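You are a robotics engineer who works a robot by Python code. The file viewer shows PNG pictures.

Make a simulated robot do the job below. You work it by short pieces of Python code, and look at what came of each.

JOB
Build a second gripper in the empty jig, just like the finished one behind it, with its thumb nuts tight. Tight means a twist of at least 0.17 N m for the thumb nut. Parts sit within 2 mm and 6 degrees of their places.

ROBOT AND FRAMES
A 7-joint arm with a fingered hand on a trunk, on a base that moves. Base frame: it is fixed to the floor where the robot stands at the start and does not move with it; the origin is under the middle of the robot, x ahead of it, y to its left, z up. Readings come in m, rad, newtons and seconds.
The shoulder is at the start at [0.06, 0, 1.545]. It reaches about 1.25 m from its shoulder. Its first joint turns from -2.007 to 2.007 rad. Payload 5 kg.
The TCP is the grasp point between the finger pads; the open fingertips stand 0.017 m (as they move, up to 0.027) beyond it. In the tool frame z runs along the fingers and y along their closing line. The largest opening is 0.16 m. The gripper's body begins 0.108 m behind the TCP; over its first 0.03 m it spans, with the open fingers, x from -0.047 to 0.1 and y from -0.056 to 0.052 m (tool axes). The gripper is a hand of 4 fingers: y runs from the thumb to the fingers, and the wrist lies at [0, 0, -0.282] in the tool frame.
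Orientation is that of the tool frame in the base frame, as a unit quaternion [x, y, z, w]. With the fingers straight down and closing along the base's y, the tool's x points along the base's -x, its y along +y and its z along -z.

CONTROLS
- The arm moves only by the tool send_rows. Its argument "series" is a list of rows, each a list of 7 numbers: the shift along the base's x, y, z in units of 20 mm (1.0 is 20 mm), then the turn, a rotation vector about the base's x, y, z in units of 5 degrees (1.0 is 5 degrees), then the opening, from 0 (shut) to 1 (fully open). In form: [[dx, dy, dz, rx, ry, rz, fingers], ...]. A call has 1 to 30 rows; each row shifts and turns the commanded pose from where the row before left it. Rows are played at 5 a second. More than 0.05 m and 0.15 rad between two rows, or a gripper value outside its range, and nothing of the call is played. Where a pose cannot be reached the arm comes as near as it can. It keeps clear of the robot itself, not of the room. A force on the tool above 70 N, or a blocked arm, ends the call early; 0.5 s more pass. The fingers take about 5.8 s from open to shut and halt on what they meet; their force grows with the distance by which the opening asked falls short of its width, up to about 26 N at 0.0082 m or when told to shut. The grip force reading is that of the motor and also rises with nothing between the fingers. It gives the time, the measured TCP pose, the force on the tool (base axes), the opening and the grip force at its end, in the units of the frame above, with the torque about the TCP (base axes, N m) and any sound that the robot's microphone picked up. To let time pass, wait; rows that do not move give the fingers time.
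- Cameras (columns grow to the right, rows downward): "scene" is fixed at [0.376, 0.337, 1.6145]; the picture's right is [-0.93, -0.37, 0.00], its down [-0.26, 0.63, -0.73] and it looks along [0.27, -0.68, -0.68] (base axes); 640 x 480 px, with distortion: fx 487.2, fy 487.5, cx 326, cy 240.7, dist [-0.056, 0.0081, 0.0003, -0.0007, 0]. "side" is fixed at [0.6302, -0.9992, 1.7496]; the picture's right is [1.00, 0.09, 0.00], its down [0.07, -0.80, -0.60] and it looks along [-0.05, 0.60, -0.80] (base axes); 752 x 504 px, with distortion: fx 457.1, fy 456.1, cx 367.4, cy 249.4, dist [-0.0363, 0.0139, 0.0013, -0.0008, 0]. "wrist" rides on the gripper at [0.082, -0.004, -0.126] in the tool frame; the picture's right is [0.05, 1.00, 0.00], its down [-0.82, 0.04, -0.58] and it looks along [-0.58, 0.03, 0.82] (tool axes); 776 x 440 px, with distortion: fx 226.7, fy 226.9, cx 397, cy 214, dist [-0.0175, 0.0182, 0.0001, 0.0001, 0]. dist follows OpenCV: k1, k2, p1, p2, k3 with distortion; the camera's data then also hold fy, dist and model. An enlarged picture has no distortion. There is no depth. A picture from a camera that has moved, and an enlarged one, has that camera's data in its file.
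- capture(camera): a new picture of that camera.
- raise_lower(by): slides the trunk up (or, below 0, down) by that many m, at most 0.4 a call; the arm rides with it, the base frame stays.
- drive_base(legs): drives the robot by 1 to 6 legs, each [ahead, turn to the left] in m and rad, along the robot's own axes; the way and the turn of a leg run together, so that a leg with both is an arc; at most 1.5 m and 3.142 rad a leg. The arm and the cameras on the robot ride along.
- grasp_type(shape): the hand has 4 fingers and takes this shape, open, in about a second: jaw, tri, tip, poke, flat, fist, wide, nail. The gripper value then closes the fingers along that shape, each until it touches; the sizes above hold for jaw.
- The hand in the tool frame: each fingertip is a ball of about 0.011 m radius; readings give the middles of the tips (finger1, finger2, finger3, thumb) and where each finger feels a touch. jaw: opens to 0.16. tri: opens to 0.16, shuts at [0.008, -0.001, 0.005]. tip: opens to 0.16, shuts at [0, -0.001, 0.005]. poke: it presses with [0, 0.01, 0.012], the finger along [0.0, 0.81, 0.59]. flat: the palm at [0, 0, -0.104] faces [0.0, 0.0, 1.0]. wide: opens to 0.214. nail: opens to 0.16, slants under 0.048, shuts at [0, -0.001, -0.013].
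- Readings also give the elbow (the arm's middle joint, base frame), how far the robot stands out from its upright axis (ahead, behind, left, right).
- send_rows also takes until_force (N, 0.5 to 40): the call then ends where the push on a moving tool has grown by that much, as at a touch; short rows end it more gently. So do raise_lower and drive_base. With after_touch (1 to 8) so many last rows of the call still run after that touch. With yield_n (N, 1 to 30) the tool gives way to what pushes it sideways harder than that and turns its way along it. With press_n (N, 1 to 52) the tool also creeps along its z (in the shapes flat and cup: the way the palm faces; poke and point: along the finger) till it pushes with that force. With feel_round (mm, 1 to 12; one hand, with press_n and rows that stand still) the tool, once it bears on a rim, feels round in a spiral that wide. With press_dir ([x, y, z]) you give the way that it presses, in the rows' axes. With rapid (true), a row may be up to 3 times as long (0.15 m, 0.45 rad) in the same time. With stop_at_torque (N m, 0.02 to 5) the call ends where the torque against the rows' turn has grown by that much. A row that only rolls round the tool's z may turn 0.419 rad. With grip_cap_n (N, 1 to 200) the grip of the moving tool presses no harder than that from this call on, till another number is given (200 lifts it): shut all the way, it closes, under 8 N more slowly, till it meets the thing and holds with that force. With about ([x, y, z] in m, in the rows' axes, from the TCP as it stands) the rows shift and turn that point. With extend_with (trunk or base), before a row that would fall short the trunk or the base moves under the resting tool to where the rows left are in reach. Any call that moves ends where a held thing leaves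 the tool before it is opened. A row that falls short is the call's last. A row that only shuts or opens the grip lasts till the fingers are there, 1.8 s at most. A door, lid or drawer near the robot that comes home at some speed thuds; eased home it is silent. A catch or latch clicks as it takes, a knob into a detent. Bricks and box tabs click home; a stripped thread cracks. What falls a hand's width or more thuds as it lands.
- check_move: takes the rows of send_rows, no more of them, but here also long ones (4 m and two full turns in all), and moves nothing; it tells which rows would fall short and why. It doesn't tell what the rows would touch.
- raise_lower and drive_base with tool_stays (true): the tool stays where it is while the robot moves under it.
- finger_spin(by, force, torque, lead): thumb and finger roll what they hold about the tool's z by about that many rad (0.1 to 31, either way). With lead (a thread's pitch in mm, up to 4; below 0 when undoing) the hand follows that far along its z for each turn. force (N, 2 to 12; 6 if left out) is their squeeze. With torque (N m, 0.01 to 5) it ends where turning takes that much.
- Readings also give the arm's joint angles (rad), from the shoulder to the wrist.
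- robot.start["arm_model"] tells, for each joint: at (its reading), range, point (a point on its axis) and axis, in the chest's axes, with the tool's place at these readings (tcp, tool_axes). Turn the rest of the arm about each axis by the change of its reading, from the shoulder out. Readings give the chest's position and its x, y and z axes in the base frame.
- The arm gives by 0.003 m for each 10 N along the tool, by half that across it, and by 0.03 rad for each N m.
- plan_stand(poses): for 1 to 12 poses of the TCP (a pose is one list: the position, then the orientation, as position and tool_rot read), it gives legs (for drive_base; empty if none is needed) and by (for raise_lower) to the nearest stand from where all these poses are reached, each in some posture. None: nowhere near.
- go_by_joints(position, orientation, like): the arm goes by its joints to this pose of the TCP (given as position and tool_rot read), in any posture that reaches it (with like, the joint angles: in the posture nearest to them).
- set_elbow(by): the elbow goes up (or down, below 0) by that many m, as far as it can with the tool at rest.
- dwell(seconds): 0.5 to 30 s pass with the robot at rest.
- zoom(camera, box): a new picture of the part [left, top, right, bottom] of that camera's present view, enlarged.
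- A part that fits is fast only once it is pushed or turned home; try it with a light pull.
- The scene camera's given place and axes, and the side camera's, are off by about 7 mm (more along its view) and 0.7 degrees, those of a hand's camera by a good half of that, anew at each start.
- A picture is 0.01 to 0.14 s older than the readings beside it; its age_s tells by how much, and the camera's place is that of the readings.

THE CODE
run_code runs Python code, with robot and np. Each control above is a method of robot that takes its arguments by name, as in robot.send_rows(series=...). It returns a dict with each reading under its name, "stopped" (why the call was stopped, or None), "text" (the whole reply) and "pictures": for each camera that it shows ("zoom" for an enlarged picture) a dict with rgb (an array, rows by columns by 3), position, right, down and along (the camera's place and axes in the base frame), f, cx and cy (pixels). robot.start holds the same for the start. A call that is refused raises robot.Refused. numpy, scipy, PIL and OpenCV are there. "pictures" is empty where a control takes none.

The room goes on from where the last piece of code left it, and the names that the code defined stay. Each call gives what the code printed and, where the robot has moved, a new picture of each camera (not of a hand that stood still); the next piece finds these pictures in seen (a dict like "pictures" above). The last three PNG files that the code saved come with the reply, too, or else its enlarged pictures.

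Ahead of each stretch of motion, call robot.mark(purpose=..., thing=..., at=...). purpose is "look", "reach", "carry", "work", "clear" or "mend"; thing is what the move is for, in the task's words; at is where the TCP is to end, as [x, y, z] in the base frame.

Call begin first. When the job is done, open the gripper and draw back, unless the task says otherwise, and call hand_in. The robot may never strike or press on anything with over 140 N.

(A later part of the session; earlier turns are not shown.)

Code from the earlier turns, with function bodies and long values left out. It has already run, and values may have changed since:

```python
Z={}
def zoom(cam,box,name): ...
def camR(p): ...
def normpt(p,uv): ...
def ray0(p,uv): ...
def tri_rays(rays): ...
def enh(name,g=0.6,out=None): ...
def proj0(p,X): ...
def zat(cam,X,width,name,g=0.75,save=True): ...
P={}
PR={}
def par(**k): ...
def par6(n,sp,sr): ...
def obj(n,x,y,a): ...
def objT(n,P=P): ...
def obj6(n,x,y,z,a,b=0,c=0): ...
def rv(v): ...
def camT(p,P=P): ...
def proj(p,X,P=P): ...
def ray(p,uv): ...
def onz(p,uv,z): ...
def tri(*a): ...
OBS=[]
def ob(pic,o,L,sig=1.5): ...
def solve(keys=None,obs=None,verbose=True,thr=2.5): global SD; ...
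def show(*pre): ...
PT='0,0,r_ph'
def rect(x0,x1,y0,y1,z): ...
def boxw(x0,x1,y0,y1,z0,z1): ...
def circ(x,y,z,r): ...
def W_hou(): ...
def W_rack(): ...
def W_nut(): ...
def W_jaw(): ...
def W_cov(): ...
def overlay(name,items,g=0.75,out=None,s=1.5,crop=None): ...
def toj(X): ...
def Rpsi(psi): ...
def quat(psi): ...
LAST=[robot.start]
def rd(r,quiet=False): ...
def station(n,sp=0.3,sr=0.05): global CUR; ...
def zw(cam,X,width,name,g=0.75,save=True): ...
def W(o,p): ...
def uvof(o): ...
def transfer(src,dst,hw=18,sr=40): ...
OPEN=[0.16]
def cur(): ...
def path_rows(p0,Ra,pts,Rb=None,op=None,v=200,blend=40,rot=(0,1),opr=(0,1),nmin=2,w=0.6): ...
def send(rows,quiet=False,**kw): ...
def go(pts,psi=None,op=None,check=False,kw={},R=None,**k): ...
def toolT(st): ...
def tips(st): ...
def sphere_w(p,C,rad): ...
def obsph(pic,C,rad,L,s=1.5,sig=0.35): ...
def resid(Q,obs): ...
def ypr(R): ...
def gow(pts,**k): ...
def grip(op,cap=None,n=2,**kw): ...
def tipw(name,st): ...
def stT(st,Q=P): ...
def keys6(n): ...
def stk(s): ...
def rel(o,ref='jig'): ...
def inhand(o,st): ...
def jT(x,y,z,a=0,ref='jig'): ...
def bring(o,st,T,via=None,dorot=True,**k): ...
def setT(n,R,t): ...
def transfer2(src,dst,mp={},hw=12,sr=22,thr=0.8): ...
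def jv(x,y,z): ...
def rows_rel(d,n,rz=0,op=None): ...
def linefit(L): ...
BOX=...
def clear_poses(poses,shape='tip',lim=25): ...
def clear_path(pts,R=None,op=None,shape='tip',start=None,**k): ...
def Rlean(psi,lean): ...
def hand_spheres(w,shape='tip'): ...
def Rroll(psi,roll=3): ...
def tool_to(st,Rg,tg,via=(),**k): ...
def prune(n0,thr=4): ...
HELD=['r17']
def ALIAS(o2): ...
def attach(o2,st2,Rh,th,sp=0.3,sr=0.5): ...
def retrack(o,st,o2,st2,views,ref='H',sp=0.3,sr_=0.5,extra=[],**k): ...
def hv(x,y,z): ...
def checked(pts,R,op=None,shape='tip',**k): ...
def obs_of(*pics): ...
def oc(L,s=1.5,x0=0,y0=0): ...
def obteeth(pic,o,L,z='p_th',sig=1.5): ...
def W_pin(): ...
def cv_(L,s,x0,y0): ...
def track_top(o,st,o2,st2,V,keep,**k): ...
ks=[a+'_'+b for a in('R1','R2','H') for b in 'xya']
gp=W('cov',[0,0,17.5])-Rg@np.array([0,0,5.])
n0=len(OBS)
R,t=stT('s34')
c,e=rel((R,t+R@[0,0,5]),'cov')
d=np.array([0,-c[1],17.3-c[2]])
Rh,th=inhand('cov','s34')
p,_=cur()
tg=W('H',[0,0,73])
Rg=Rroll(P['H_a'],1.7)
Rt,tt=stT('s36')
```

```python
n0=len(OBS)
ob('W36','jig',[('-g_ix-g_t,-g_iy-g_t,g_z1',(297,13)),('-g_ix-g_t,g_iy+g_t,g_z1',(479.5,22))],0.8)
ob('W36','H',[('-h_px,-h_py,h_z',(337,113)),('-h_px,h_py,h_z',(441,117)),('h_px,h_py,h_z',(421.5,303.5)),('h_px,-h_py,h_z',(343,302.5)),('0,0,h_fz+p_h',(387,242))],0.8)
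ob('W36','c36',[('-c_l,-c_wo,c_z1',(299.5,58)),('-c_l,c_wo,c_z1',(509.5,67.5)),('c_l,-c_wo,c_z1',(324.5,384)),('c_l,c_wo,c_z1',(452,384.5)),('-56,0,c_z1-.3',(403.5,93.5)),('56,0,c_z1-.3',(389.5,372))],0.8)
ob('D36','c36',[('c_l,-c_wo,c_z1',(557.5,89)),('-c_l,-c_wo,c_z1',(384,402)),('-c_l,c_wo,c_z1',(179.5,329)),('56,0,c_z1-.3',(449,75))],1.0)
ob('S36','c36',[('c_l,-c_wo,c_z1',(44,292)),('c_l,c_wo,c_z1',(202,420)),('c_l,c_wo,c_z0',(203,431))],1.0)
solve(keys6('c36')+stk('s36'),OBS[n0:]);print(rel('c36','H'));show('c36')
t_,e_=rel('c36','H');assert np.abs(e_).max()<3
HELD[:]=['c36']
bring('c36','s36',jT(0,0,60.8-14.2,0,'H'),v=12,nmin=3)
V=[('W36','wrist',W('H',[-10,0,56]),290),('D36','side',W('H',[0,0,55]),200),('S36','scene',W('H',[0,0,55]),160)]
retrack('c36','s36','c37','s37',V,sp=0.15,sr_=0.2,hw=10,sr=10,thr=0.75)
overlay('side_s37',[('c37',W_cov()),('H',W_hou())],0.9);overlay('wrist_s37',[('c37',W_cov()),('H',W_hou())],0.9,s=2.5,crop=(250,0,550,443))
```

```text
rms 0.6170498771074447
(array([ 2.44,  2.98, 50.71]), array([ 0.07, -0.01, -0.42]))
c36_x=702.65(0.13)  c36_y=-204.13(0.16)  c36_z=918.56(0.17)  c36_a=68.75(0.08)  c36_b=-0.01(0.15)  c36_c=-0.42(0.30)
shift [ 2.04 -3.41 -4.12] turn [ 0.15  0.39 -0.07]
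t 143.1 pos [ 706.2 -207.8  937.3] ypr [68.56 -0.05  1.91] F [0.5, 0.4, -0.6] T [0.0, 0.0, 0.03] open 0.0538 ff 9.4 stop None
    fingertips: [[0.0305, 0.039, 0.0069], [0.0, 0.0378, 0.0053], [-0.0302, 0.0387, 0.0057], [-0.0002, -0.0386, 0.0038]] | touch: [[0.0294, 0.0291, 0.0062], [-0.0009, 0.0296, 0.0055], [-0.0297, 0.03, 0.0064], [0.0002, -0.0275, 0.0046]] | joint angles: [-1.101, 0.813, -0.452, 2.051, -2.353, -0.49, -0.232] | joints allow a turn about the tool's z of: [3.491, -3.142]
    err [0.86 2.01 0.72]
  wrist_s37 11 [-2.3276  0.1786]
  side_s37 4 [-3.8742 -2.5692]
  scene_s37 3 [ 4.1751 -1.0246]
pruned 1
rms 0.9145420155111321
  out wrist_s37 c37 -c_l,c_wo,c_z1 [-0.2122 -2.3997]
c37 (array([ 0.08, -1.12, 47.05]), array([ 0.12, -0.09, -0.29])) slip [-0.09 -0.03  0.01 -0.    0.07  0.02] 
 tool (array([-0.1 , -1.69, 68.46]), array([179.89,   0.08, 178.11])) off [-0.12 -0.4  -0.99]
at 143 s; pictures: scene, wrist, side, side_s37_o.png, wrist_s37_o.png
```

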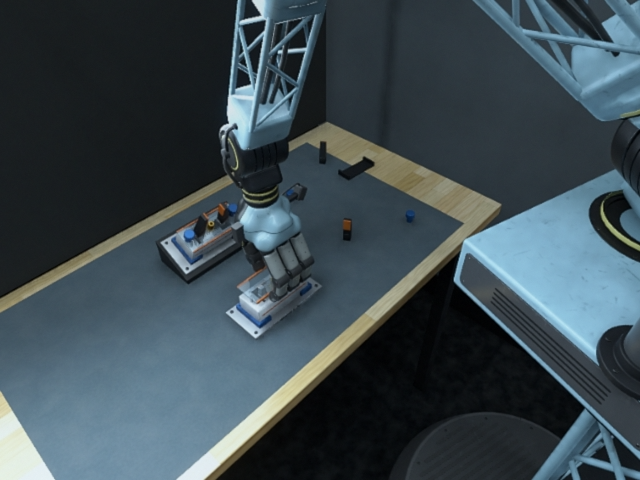

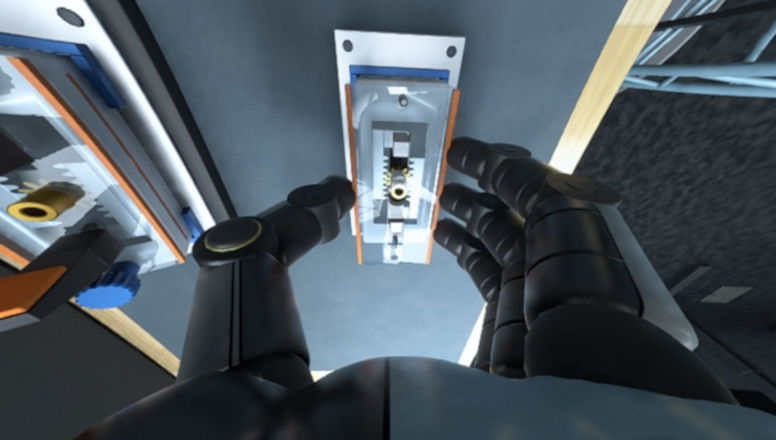

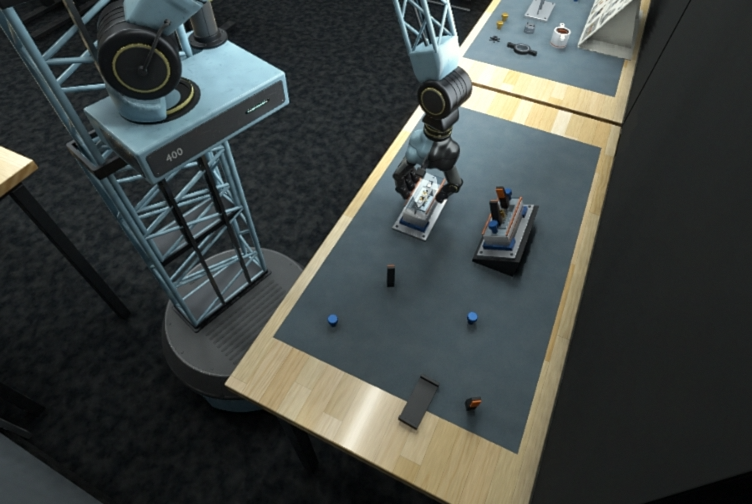

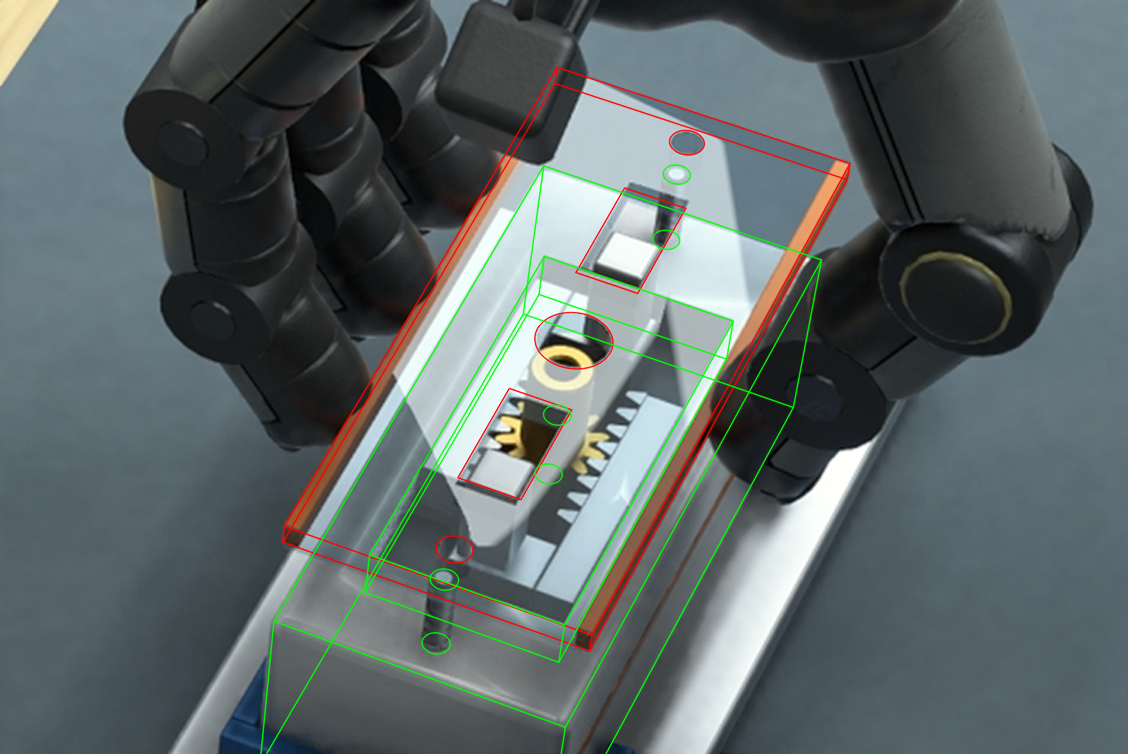

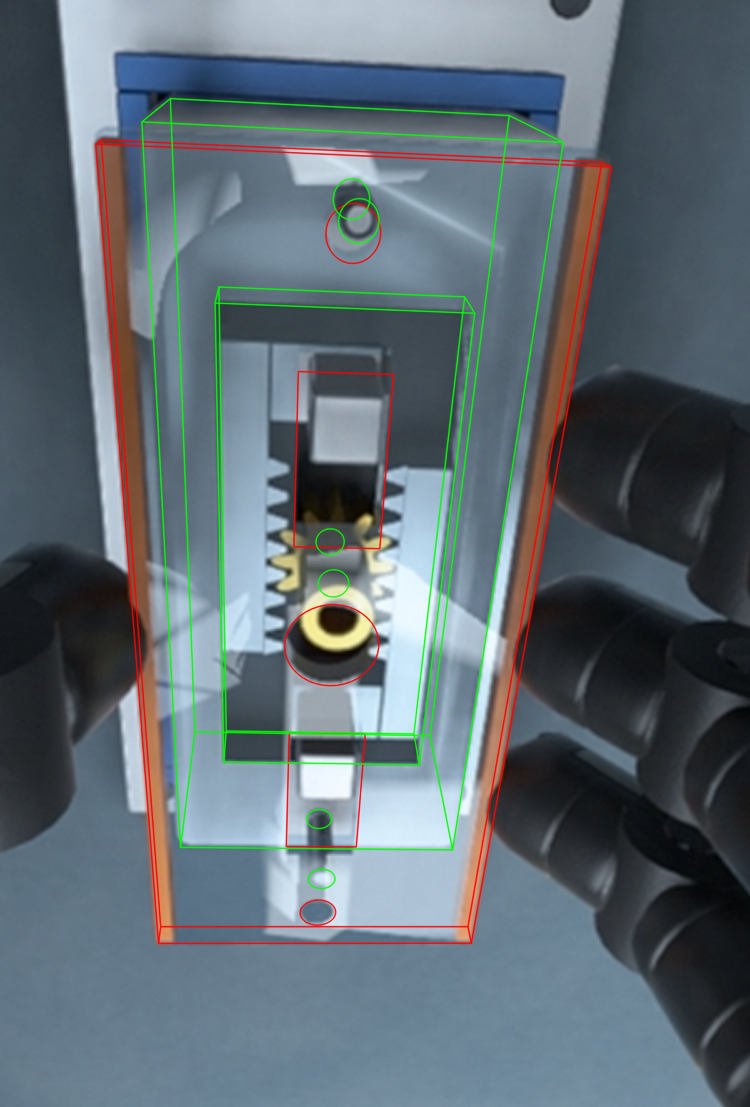

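```python
r=send(rows_rel(hv(-0.1,1.15,-0.5),2)+rows_rel([0,0,-6],4)+rows_rel([0,0,-13.5],6),until_force=3.5)
retrack('c36','s36','c38','s38',[('W36','wrist',W('H',[-10,0,45]),290)]+V[1:],sp=0.5,sr_=1,hw=10,sr=10,thr=0.75)
overlay('side_s38',[('c38',W_cov())],0.9);enh('wrist_s38',0.9)
```

```text
t 145.8 pos [ 705.9 -207.5  917. ] ypr [68.56 -0.08  1.75] F [1.5, -0.8, 0.1] T [-0.02, -0.01, -0.03] open 0.0538 ff 9.9 stop None
    fingertips: [[0.0305, 0.039, 0.0069], [0.0, 0.0378, 0.0053], [-0.0302, 0.0387, 0.0057], [-0.0002, -0.0386, 0.0038]] | touch: [[0.0302, 0.0296, 0.0068], [0.0003, 0.0287, 0.0057], [-0.0298, 0.0305, 0.0065], [-0.0005, -0.0283, 0.005]] | joint angles: [-1.079, 0.845, -0.421, 2.046, -2.325, -0.457, -0.258] | joints allow a turn about the tool's z of: [3.665, -3.142]
  wrist_s38 10 [-2.208  -3.5373]
  side_s38 1 [-1.9683 -6.1605]
  scene_s38 2 [-0.8773 -0.2266]
pruned 0
rms 0.8307147016399602
c38 (array([-0.46,  0.05, 27.58]), array([ 0.29,  0.11, -0.71])) slip [ 0.17 -0.21 -0.13  0.39  0.29 -0.16] 
 tool (array([-0.33, -0.21, 48.87]), array([179.87,   0.1 , 178.14])) off [-1.28 -0.37 -0.28]
at 146 s; pictures: scene, wrist, side, side_s38_o.png, wrist_s38.png
```

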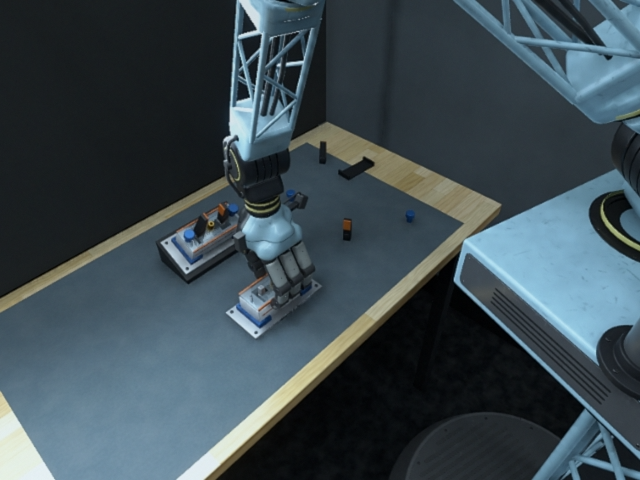

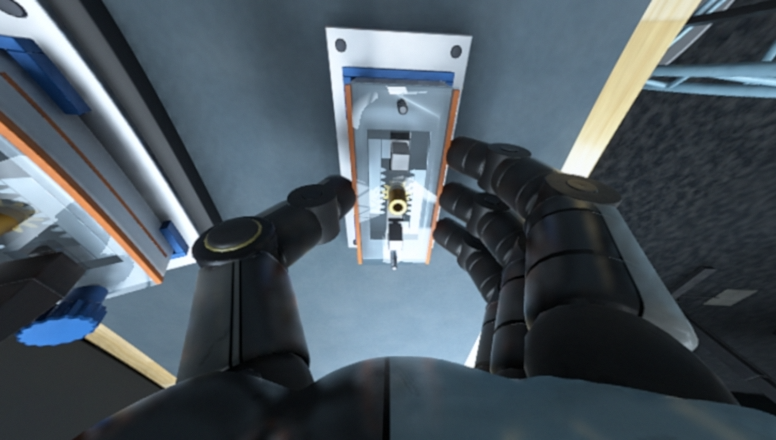

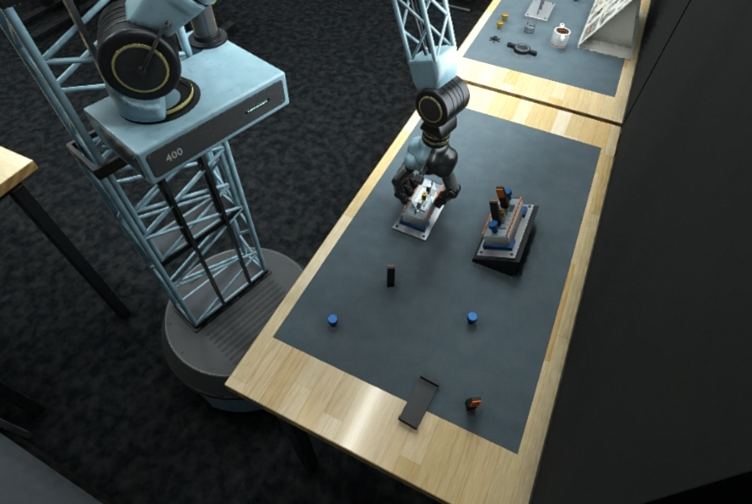

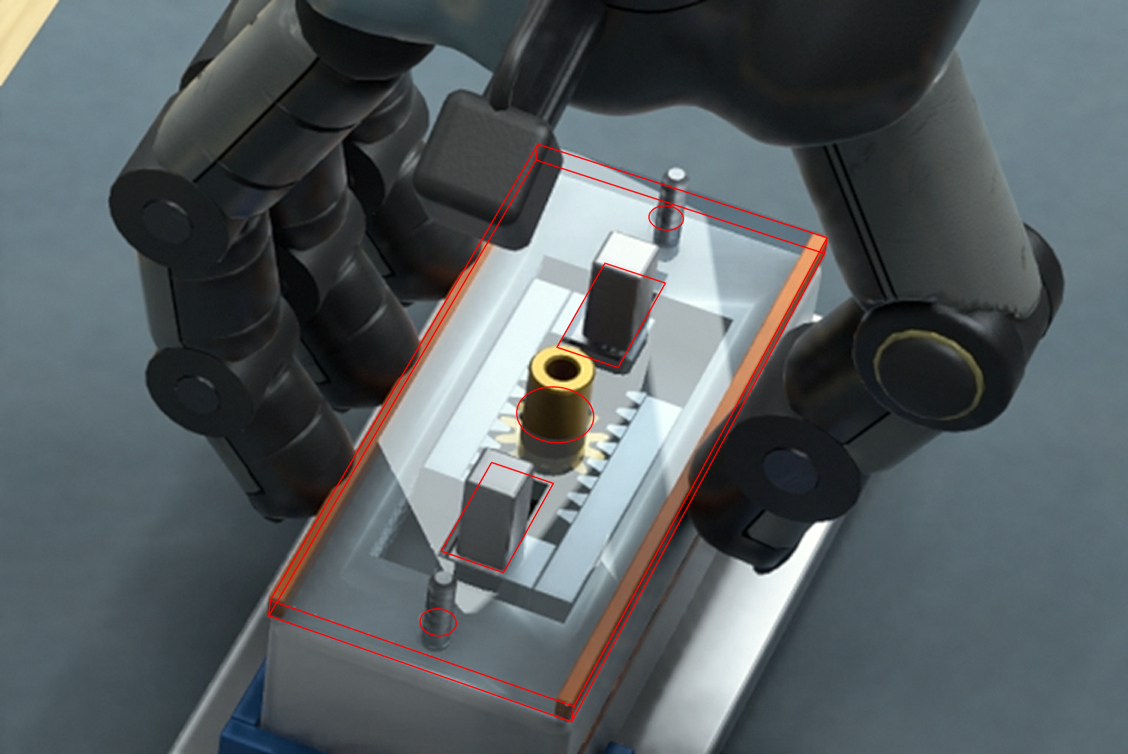

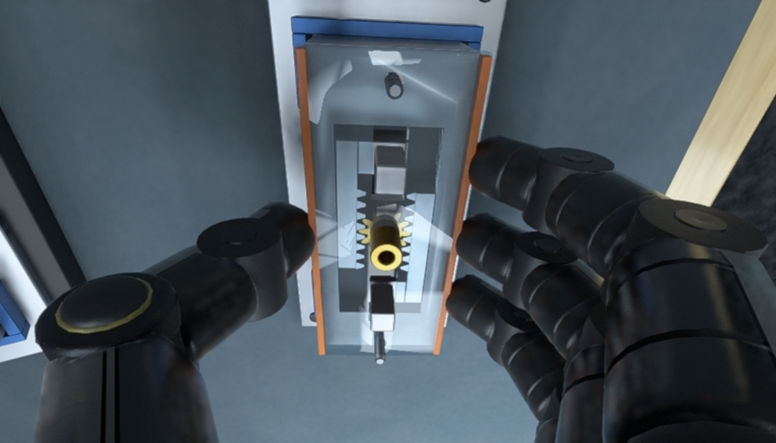

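```python
send(rows_rel(hv(0.3,0,-1.3),1),quiet=True)
p,_=cur()
robot.mark(purpose='clear',thing='cover',at=list((p+[0,0,55])/1000))
grip(0.074,n=1)
checked([p+[0,0,55],W('jig',[-110,15,125])],Rroll(62,1.3),0.12,shape='jaw',blend=25,v=170,opr=(0.1,1))
a=W('nB',[0,0,0])
robot.mark(purpose='reach',thing='thumb nut',at=list((a+[0,0,25])/1000))
r=rd(robot.grasp_type(shape='tip'));OPEN[0]=0.16
Rg=Rroll(50,1.3)
checked([a+[0,0,115],a+[0,0,48]],Rg,0.038,blend=60,v=95,opr=(0,0.9))
station('s39',1.2,0.15)
zw('wrist',W('nB',[0,0,22]),120,'nW39',0.7)
zw('side',W('H',[0,0,45]),170,'D39',1.0)
zw('scene',W('H',[0,0,45]),150,'S39',0.9);
```

```text
t 147.6 pos [ 705.7 -207.9  915.5] ypr [68.56 -0.05  1.91] F [0.2, 0.6, -0.5] T [0.01, -0.02, 0.02] open 0.0732 ff 0.1 stop None
    mean force: [-0.21, -0.15, 0.47] | fingertips: [[0.0303, 0.0468, 0.0062], [0.0003, 0.0472, 0.0061], [-0.0304, 0.0472, 0.0058], [0.0003, -0.0482, 0.0041]] | joint angles: [-1.079, 0.846, -0.421, 2.044, -2.323, -0.457, -0.258] | joints allow a turn about the tool's z of: [3.665, -3.142]
{'housing': (6.8, 'finger')}
t 149.9 pos [ 649.8 -304.1  984.1] ypr [62.1   0.04  1.49] F [0.0, -0.3, 0.5] T [-0.01, -0.01, 0.0] open 0.1103 ff 0.0 stop None
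    fingertips: [[0.0307, 0.0685, 0.0071], [-0.0001, 0.0689, 0.0069], [-0.0298, 0.0693, 0.0073], [-0.0003, -0.0693, 0.0041]] | joint angles: [-0.991, 0.682, -0.517, 2.206, -2.36, -0.471, -0.321] | joints allow a turn about the tool's z of: [3.665, -3.142]
    err [-1.25  0.44 -0.76]
t 151.0 pos [ 650.  -303.9  984. ] ypr [62.17  0.13  1.55] F [-0.2, 0.9, -0.1] T [0.0, -0.01, -0.01] open 0.159 ff 0.0 stop None
{'nB': (10.9, 'thumb')}
t 155.8 pos [ 519.6 -550.7  910. ] ypr [50.16 -0.13  0.82] F [-0.1, 0.6, -0.1] T [-0.03, -0.03, 0.0] open 0.0388 ff 0.1 stop None
    fingertips: [[0.0299, 0.1199, -0.0113], [0.0005, 0.0279, 0.0058], [-0.0297, 0.1197, -0.0109], [0.0, -0.0324, 0.0041]] | joint angles: [-0.25, 0.777, -0.305, 2.258, -2.152, -0.26, -0.904] | joints allow a turn about the tool's z of: [4.189, -2.618]
    err [ 0.41 -1.74  2.14]
at 156 s; pictures: scene, wrist, side, nW39.png, D39.png, S39.png
```

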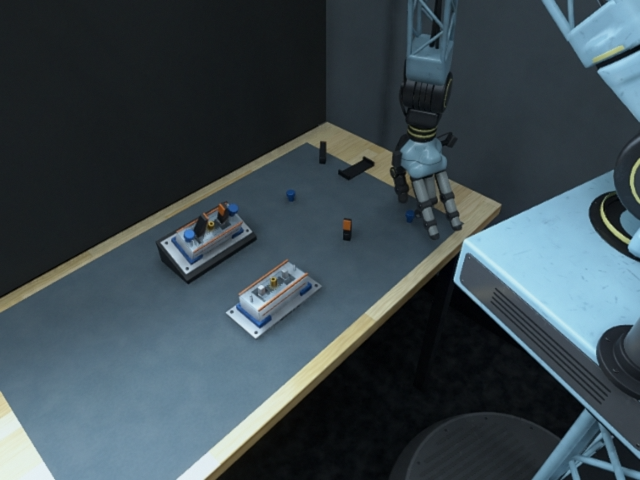

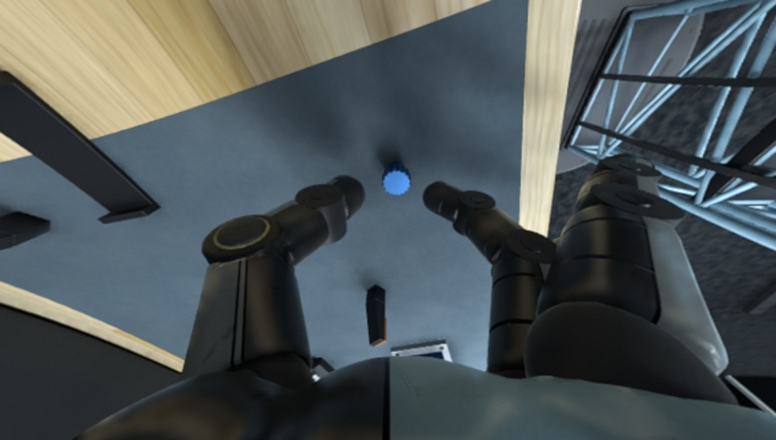

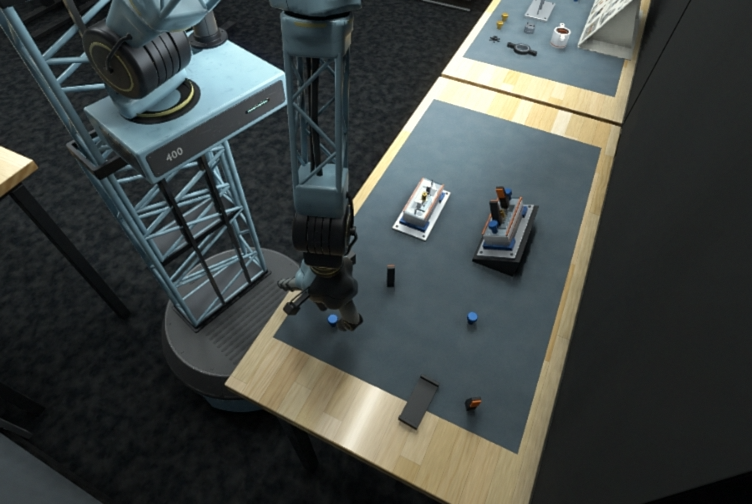

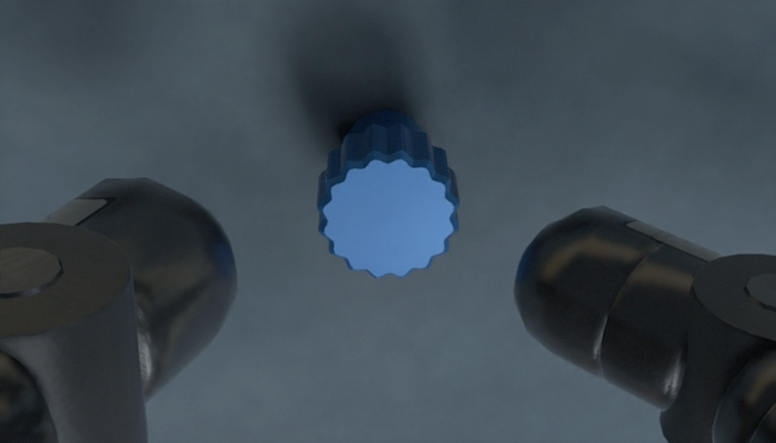

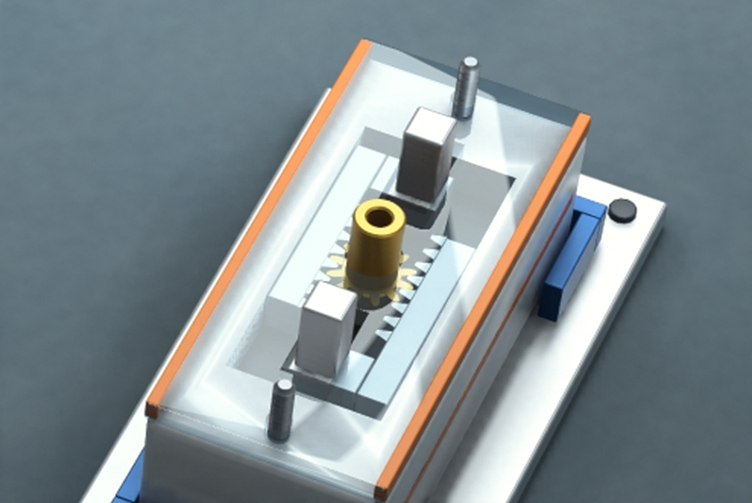

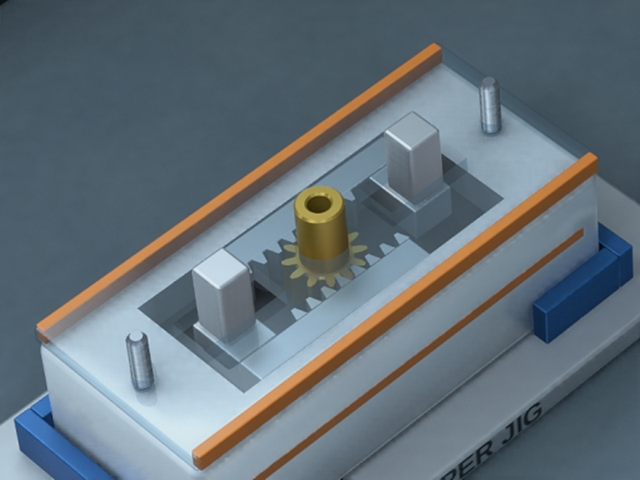

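```python
n0=len(OBS)
setT('CV',*jT(0,0,26,0,'H'))
ob('D39','H',[('-h_st,0,h_sz',(284,384.5)),('h_st,0,h_sz',(470,62)),('0,0,h_fz+p_h',(379,216.5))],1.0)
ob('S39','H',[('-h_st,0,h_sz',(488.5,82)),('h_st,0,h_sz',(136,337)),('0,0,h_fz+p_h',(318.5,203.5)),('-h_px,h_py,h_z',(504,198)),('h_px,h_py,h_z',(244,393)),('h_px,-h_py,h_z',(137,309))],1.0)
ob('D39','R1',[(PT,(329.5,301.5))],1.0);ob('D39','R2',[(PT,(430,127))],1.0);ob('S39','R1',[(PT,(411.5,130.5))],1.0);ob('S39','R2',[(PT,(220,269))],1.0)
ob('D39','CV',[('c_l,c_wo,c_z1',(361,39)),('c_l,-c_wo,c_z1',(591.5,116)),('-c_l,-c_wo,c_z1',(385.5,488.5)),('-c_l,c_wo,c_z1',(145,402))],1.0)
ob('S39','CV',[('c_l,-c_wo,c_z1',(35,327)),('c_l,c_wo,c_z1',(199,458)),('-c_l,c_wo,c_z1',(598,156)),('-c_l,-c_wo,c_z1',(435,42))],1.0)
solve(['H_x','H_y','H_a','R1_x','R1_y','R2_x','R2_y']+keys6('CV'),OBS[n0:]);print(rel('H'),rel('R1','H'),rel('R2','H'),rel('CV','H'))
# outlines of round things
_res=resid
def resid(Q,obs):
    A=[o for o in obs if 'kind' not in o];ra=iter(_res(Q,A).reshape(-1,2)) if A else None;r=[];ct={};ot={}
    for o in obs:
        if 'kind' not in o: r.append(next(ra));continue
        if o['pic'] not in ct: ct[o['pic']]=camT(Z[o['pic']],Q)
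        if o['o'] not in ot: ot[o['o']]=objT(o['o'],Q)
        R,t=ct[o['pic']];Ro,to=ot[o['o']];c=(t-to)@Ro;d=Ro.T@R@np.array([*o['n'],1]);rad=Q[o['rad']]
        if o['kind']=='circ': z=eval(o['z'],{},Q);x=c+d*(z-c[2])/d[2];e=np.hypot(x[0],x[1])-rad
        else: e=abs(c[0]*d[1]-c[1]*d[0])/np.hypot(d[0],d[1])-rad
        r.append([e/o['sig'],0])
    return np.concatenate(r)
def obround(pic,o,kind,rad,L,z=None,sig=0.15):
    for uv in L: OBS.append(dict(pic=pic,o=o,e=kind+' '+rad,kind=kind,rad=rad,z=z,n=normpt(Z[pic],uv),sig=sig))
par(n_rt=10.2,n_rs=7.0)
n0=len(OBS)
obround('nBD','nB','circ','n_rt',[(293,221),(434,193),(378,268),(349,146),(303,176),(424,240),(324,261),(402,152)],'n_h')
obround('nBS','nB','cyl','n_rs',[(264.5,295),(268,265),(354,300),(357.5,272)])
solve(['n_rt','n_rs'],OBS[n0:]);show('n_')
n0=len(OBS)
ob('nW39','nB',[('0,0,n_h',(388.5,220))],1.5)
obround('nW39','nB','circ','n_rt',[(323,209),(453.5,230),(375,160),(400,276),(334,184),(443,252),(330,251),(446,185),(401,160),(375,275.5)],'n_h')
solve(stk('s39'),OBS[n0:]);print(stT('s39')[1]-cur()[0],ypr(stT('s39')[0]));show('s39')
gp=W('nB',[0,0,20.2])-Rg@np.array([0,0,5.])
tool_to('s39',Rg,gp,via=[(0,0,8)],op=0.031,v=40)
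station('s40',1.2,0.15)
for i in range(6): P[f's40_{i}']=P[f's39_{i}']
zw('wrist',W('nB',[0,0,20]),120,'nW40',0.7)
zw('side',W('nB',[0,0,18]),110,'nD40',0.6);
```

```text
rms 0.6615353836039904
(array([-0.17,  0.64,  7.98]), array([0.01, 0.  , 0.  ])) (array([-30.49,  -0.06,  29.79]), array([-0.3,  0. ,  0. ])) (array([30.18, -0.03, 29.79]), array([179.39,   0.  ,   0.  ])) (array([-0.19,  0.25, 26.54]), array([0.05, 0.16, 0.12]))
rms 0.6968528814804626
n_h=25.47(0.00)  n_rt=9.88(0.06)  n_rs=6.95(0.10)
rms 0.7177328633268703
  out nW39 nB circ n_rt [0.4085 0.    ]
[ 0.2133  1.9988 -2.9616] [50.1022 -0.0866  0.9647]
s39_0=-0.05(0.42)  s39_1=1.28(0.46)  s39_2=2.96(0.81)  s39_3=-0.06(0.15)  s39_4=0.00(0.14)  s39_5=0.00(0.15)
t 157.5 pos [ 520.7 -549.7  887.9] ypr [49.8  -0.11  1.59] F [0.2, 0.1, -0.2] T [-0.04, 0.01, -0.02] open 0.0295 ff 0.0 stop None
    fingertips: [[0.0301, 0.1229, -0.0125], [0.0, 0.0262, 0.0074], [-0.0303, 0.1233, -0.0125], [0.0, -0.0287, 0.0046]] | joint angles: [-0.23, 0.822, -0.279, 2.238, -2.129, -0.243, -0.915] | joints allow a turn about the tool's z of: [4.189, -2.618]
    err [ 1.64  1.33 -0.12]
at 158 s; pictures: scene, wrist, side, nW40.png, nD40.png
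```

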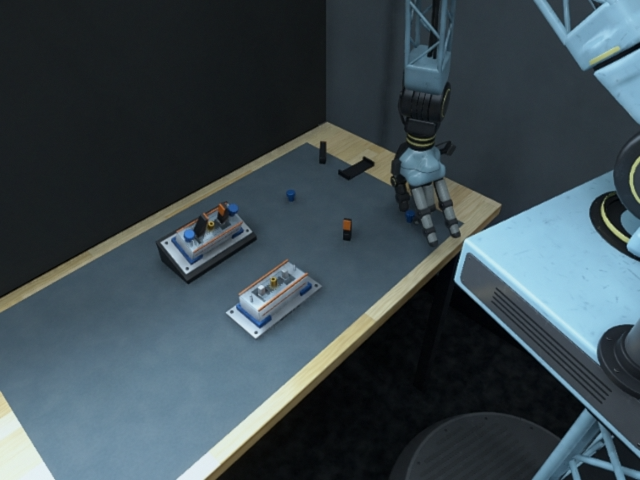

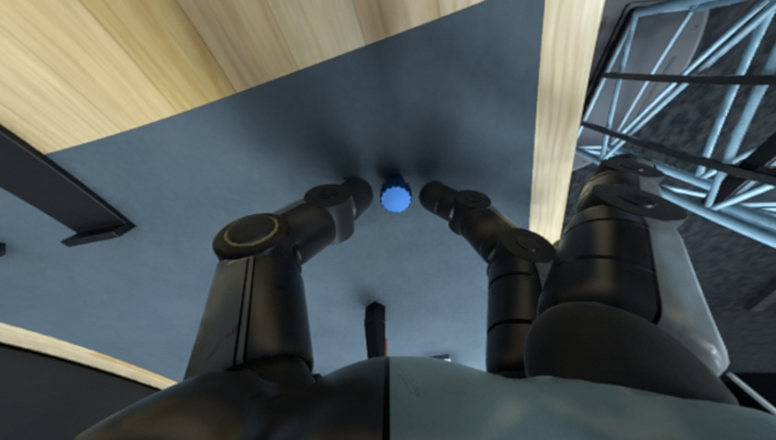

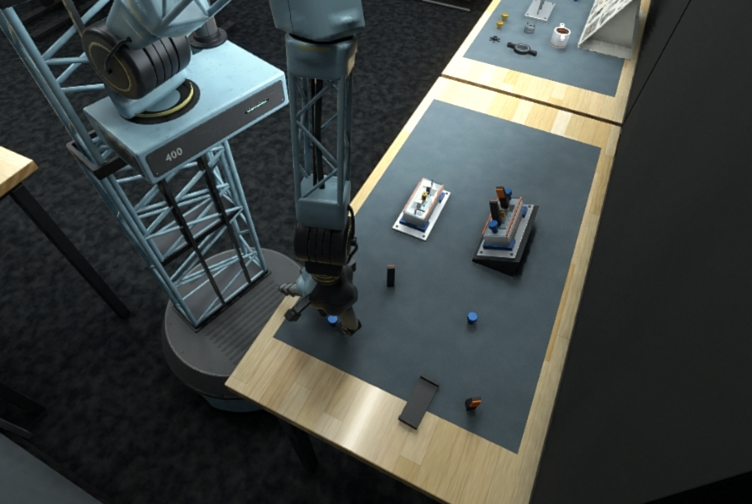

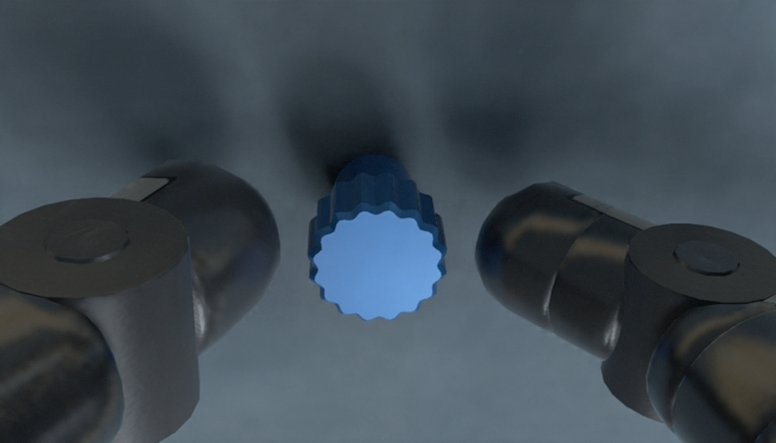

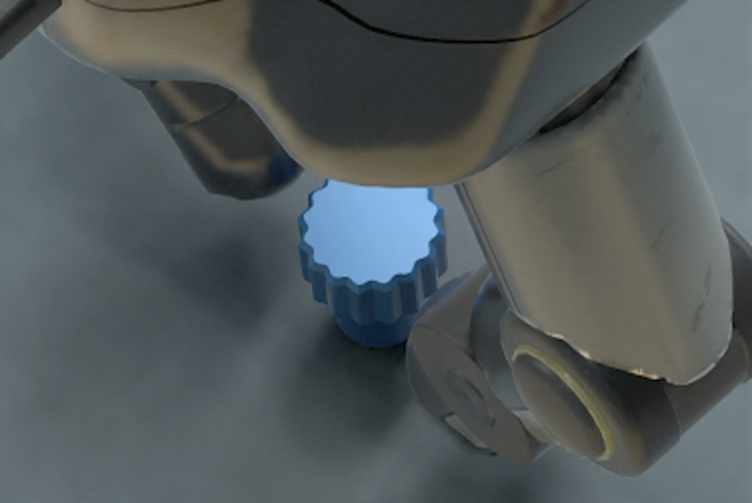

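```python
n0=len(OBS)
for i in range(6): P[f's40_{i}']=0.0
ob('nW40','nB',[('0,0,n_h',(377.5,266))],1.5)
solve(stk('s40'),OBS[n0:]);R,t=stT('s40');print((W('nB',[0,0,20])-t)@R)
zw('scene',W('nB',[0,0,20]),110,'nS40',0.6,save=False);overlay('nS40',[('nB',W_nut()),tipw('nS40','s40')],0.55)
zw('wrist',W('jB',[0,0,10]),90,'jW40',0.5,save=False);overlay('jW40',[('jB',W_jaw())],0.5)
```

```text
rms 0.22282904544771814
[-0.7343 -0.5185  6.9664]
at 158 s; pictures: nS40_o.png, jW40_o.png
```

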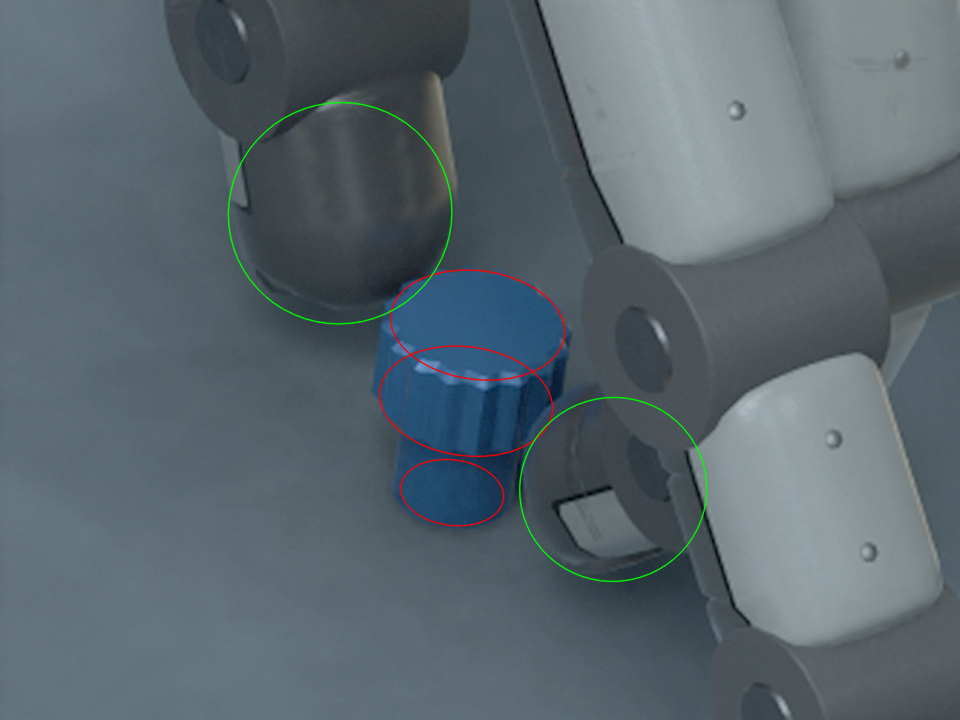

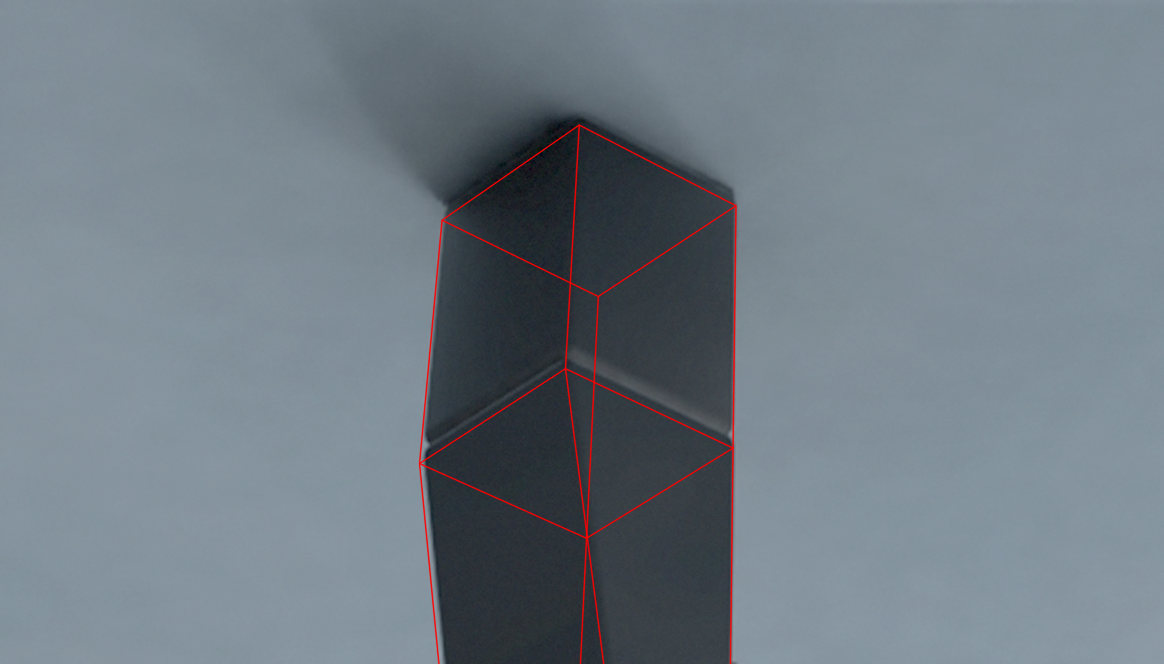

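```python
JC=[f'{x},{y},{z}' for x in('j_a','-j_a') for y in('j_b','-j_b') for z in('0','j_zb')]+[f'{x},{y},j_zt' for x in('j_a','j_a-j_tt') for y in('j_b','-j_b')]
def obnear(pic,o,cands,L,sig=1.5):
    U=np.array([proj(Z[pic],W(o,eval(e,{},P)))[0] for e in cands])
    for uv in L:
        i=np.linalg.norm(U-uv,axis=1).argmin();ob(pic,o,[(cands[i],uv)],sig)
obnear('jW40','jB',JC,cv_([(566,352),(732,436),(425,446)],1.5,0,0),2.5)
obsph('nS40',[0,-28.4,4.2],'t_rt',[(234,235),(455,215),(432,272),(385,303)],sig=0.5)
obsph('nS40',[0,26,6.2],'t_rf',[(521,485),(533,528),(532,435)],sig=0.5)
solve(stk('s40'),OBS[n0:]);R,t=stT('s40');c=(W('nB',[0,0,20])-t)@R;print(c)
d=c-[0,0,5];assert np.abs(d).max()<5
send(rows_rel(R@d,2,op=0.028),quiet=True)
grip(0.012,cap=8)
assert 0.016<LAST[0]['opening']<0.023
del BOX['nB']
tg=W('H',[56,0,57+5+25])
robot.mark(purpose='carry',thing='thumb nut',at=list(W('H',[56,0,78])/1000))
p,_=cur();Rg=Rroll(P['H_a'],1.3)
checked([p+[0,0,95],tg+[0,0,28],tg],Rg,blend=40,v=160)
station('s41',1.2,0.15)
Rh,th=inhand('nB','s40');th=th-d;Rt,tt=stT('s41');setT('n41',Rt@Rh,tt+Rt@th);print(rel('n41','H'))
zw('wrist',W('H',[35,0,62]),200,'W41',0.8)
zw('side',W('H',[56,0,68]),100,'D41',0.6)
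zw('scene',W('H',[56,0,68]),80,'S41',0.6);
```

```text
rms 0.5550253816794443
[-0.8907 -0.4354  7.7164]
t 159.9 pos [ 519.8 -548.7  884.3] ypr [49.8   0.04  1.54] F [0.1, -0.6, -0.3] T [-0.02, 0.0, 0.0] open 0.0186 ff 8.2 stop None
    mean force: [-0.03, 0.08, -0.13] | fingertips: [[0.0301, 0.1044, 0.0], [0.0009, 0.0194, 0.0065], [-0.0302, 0.1054, -0.0011], [0.0002, -0.021, 0.0032]] | touch: [-, [-0.0005, 0.0104, 0.005], -, [-0.0002, -0.0096, 0.0053]] | joint angles: [-0.227, 0.827, -0.272, 2.236, -2.122, -0.236, -0.92] | joints allow a turn about the tool's z of: [4.189, -2.618]
{'table': (6.9, 'thumb'), 'stud2': (16.8, 'thumb'), 'post2': (20.8, 'thumb')}
t 164.7 pos [ 724.2 -155.8  953.6] ypr [68.4  -0.14  1.02] F [-0.7, -0.4, -0.8] T [0.02, 0.04, 0.01] open 0.0183 ff 8.7 stop None
    fingertips: [[0.0302, 0.0945, 0.004], [0.0009, 0.0194, 0.0065], [-0.0299, 0.0933, 0.0049], [0.0002, -0.021, 0.0032]] | touch: [-, [-0.0003, 0.0109, 0.0051], -, [0.001, -0.0095, 0.005]] | joint angles: [-1.218, 0.813, -0.497, 2.002, -2.37, -0.539, -0.113] | joints allow a turn about the tool's z of: [3.491, -3.316]
    err [-0.64 -0.46 -1.25]
(array([54.2 , -1.95, 60.71]), array([-49.96,  -0.5 ,  -0.38]))
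at 165 s; pictures: scene, wrist, side, W41.png, D41.png, S41.png
```

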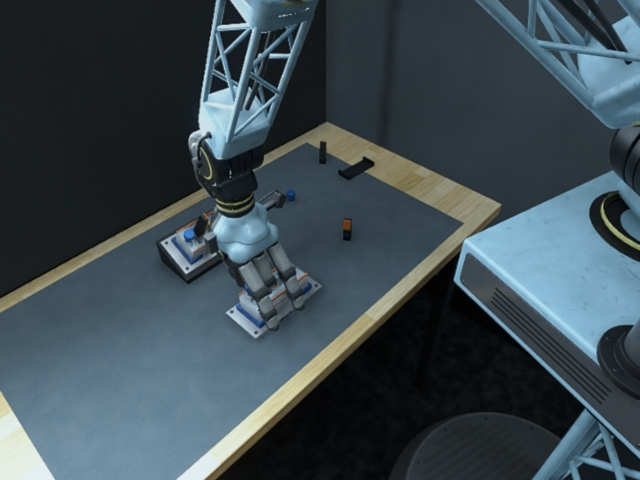

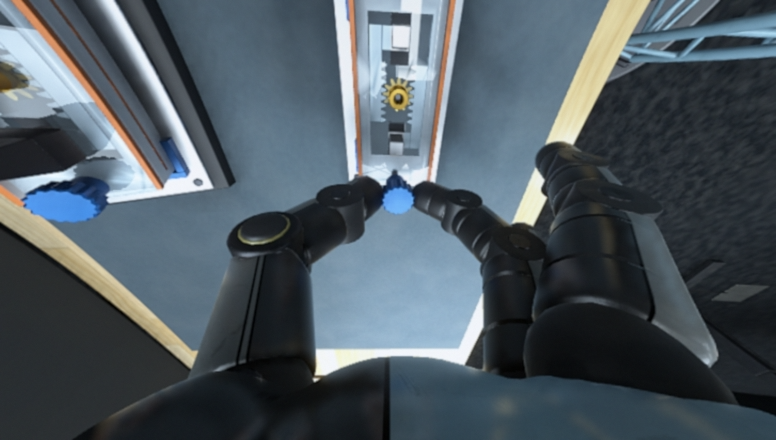

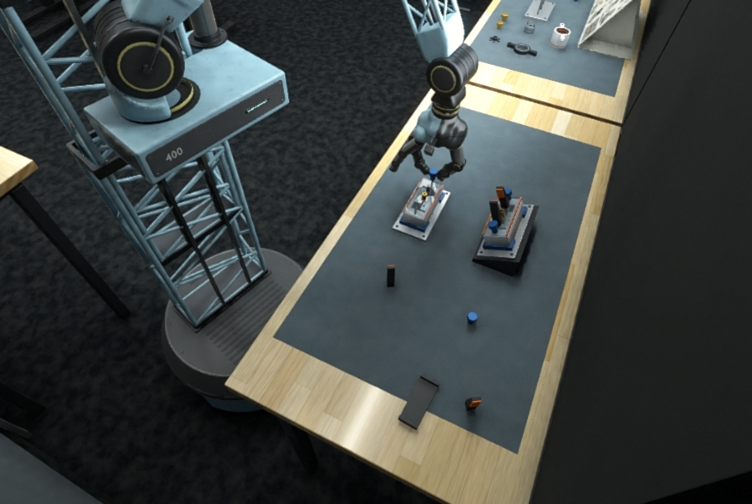

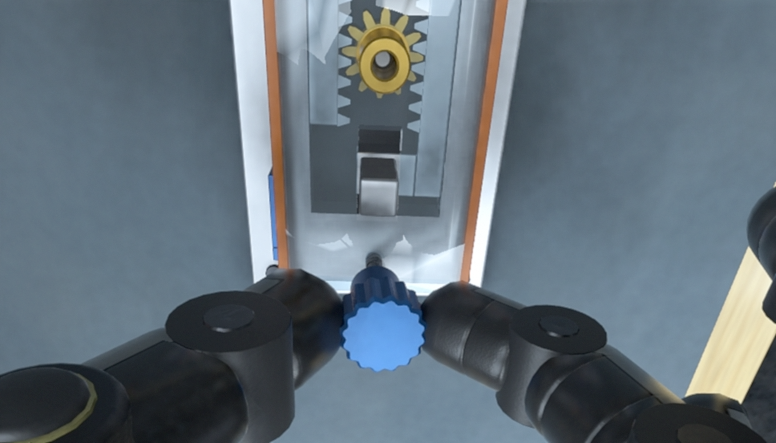

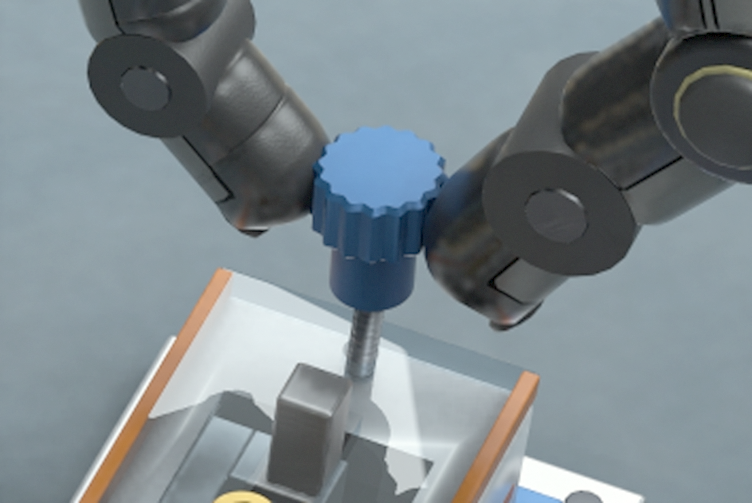

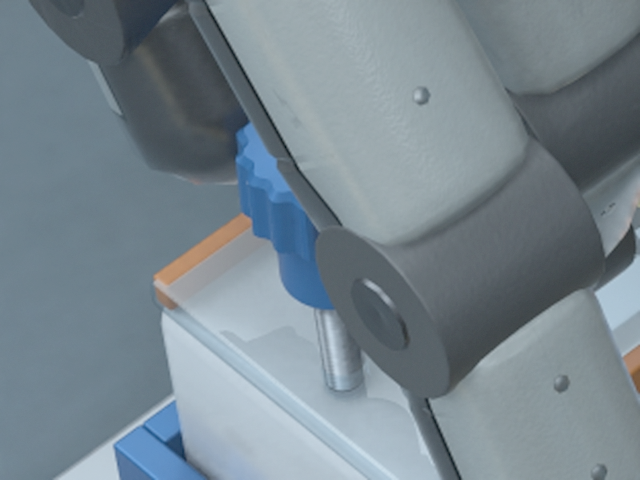

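```python
par(n_rb=6.9,n_rh=10.95);P['n_rt']=10.0
n0=len(OBS)
obround('nBS','nB','circ','n_rb',[(309,328),(280,320),(338,321)],'0');obround('nAS','nA','circ','n_rb',[(330,333),(302,326),(358,326)],'0')
solve(['n_rb'],OBS[n0:]);show('n_')
n0=len(OBS)
ob('W41','H',[('0,0,h_fz+p_h',(385,65.5)),('0,0,h_pz',(383.5,58)),('h_px,-h_py,h_z',(311,213)),('h_px,h_py,h_z',(439,217.5))],0.8);ob('W41','R2',[(PT,(378,198))],0.8)
ob('W41','n41',[('0,0,n_h',(383.5,336.5))],0.8);ob('D41','n41',[('0,0,n_h',(380,168))],1.0)
obround('D41','n41','cyl','n_rs',[(331.5,260),(330,283),(415,262),(413,288)]);obround('D41','n41','circ','n_rb',[(370,311),(345,304),(398,306)],'0')
obround('S41','n41','cyl','n_rs',[(279,260),(281,278)]);obround('S41','n41','circ','n_rb',[(298,300),(315,307),(328,308)],'0');obround('S41','n41','cyl','n_rh',[(238,185),(236,155)],sig=0.25)
for q in 'abc': PR['n41_'+q]=(P['n41_'+q],3)
solve(keys6('n41')+stk('s41'),OBS[n0:]);show('n41')
def axis(o,ref='H'):
    R,t=objT(o);Rr,tr=objT(ref);return ((t-tr)@Rr).round(2),np.degrees((R[:,2]@Rr)[:2]).round(2)
print(axis('n41'),rel(stT('s41'),'H'))
def W_nut(): return [circ(0,0,P['n_h'],10),circ(0,0,14,11),circ(0,0,0,6.9)]
overlay('D41',[('n41',W_nut()),('H',W_hou())],0.55,s=3,crop=(260,100,500,400));overlay('S41',[('n41',W_nut()),('H',W_hou())],0.55,s=3,crop=(200,100,440,400))
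```

```text
rms 0.6346632966121025
n_h=25.47(0.00)  n_rt=10.00(0.00)  n_rs=6.95(0.00)  n_rb=6.83(0.07)  n_rh=10.95(0.00)
rms 0.5109957710039321
n41_x=724.44(0.07)  n41_y=-156.46(0.09)  n41_z=929.75(0.08)  n41_a=18.69(2.99)  n41_b=-3.22(0.35)  n41_c=-1.74(0.58)
(array([54.81, -0.03, 61.9 ]), array([-0.74,  3.58])) (array([55.09,  0.74, 84.67]), array([179.85,  -0.07, 178.95]))
at 165 s; pictures: D41_o.png, S41_o.png
```

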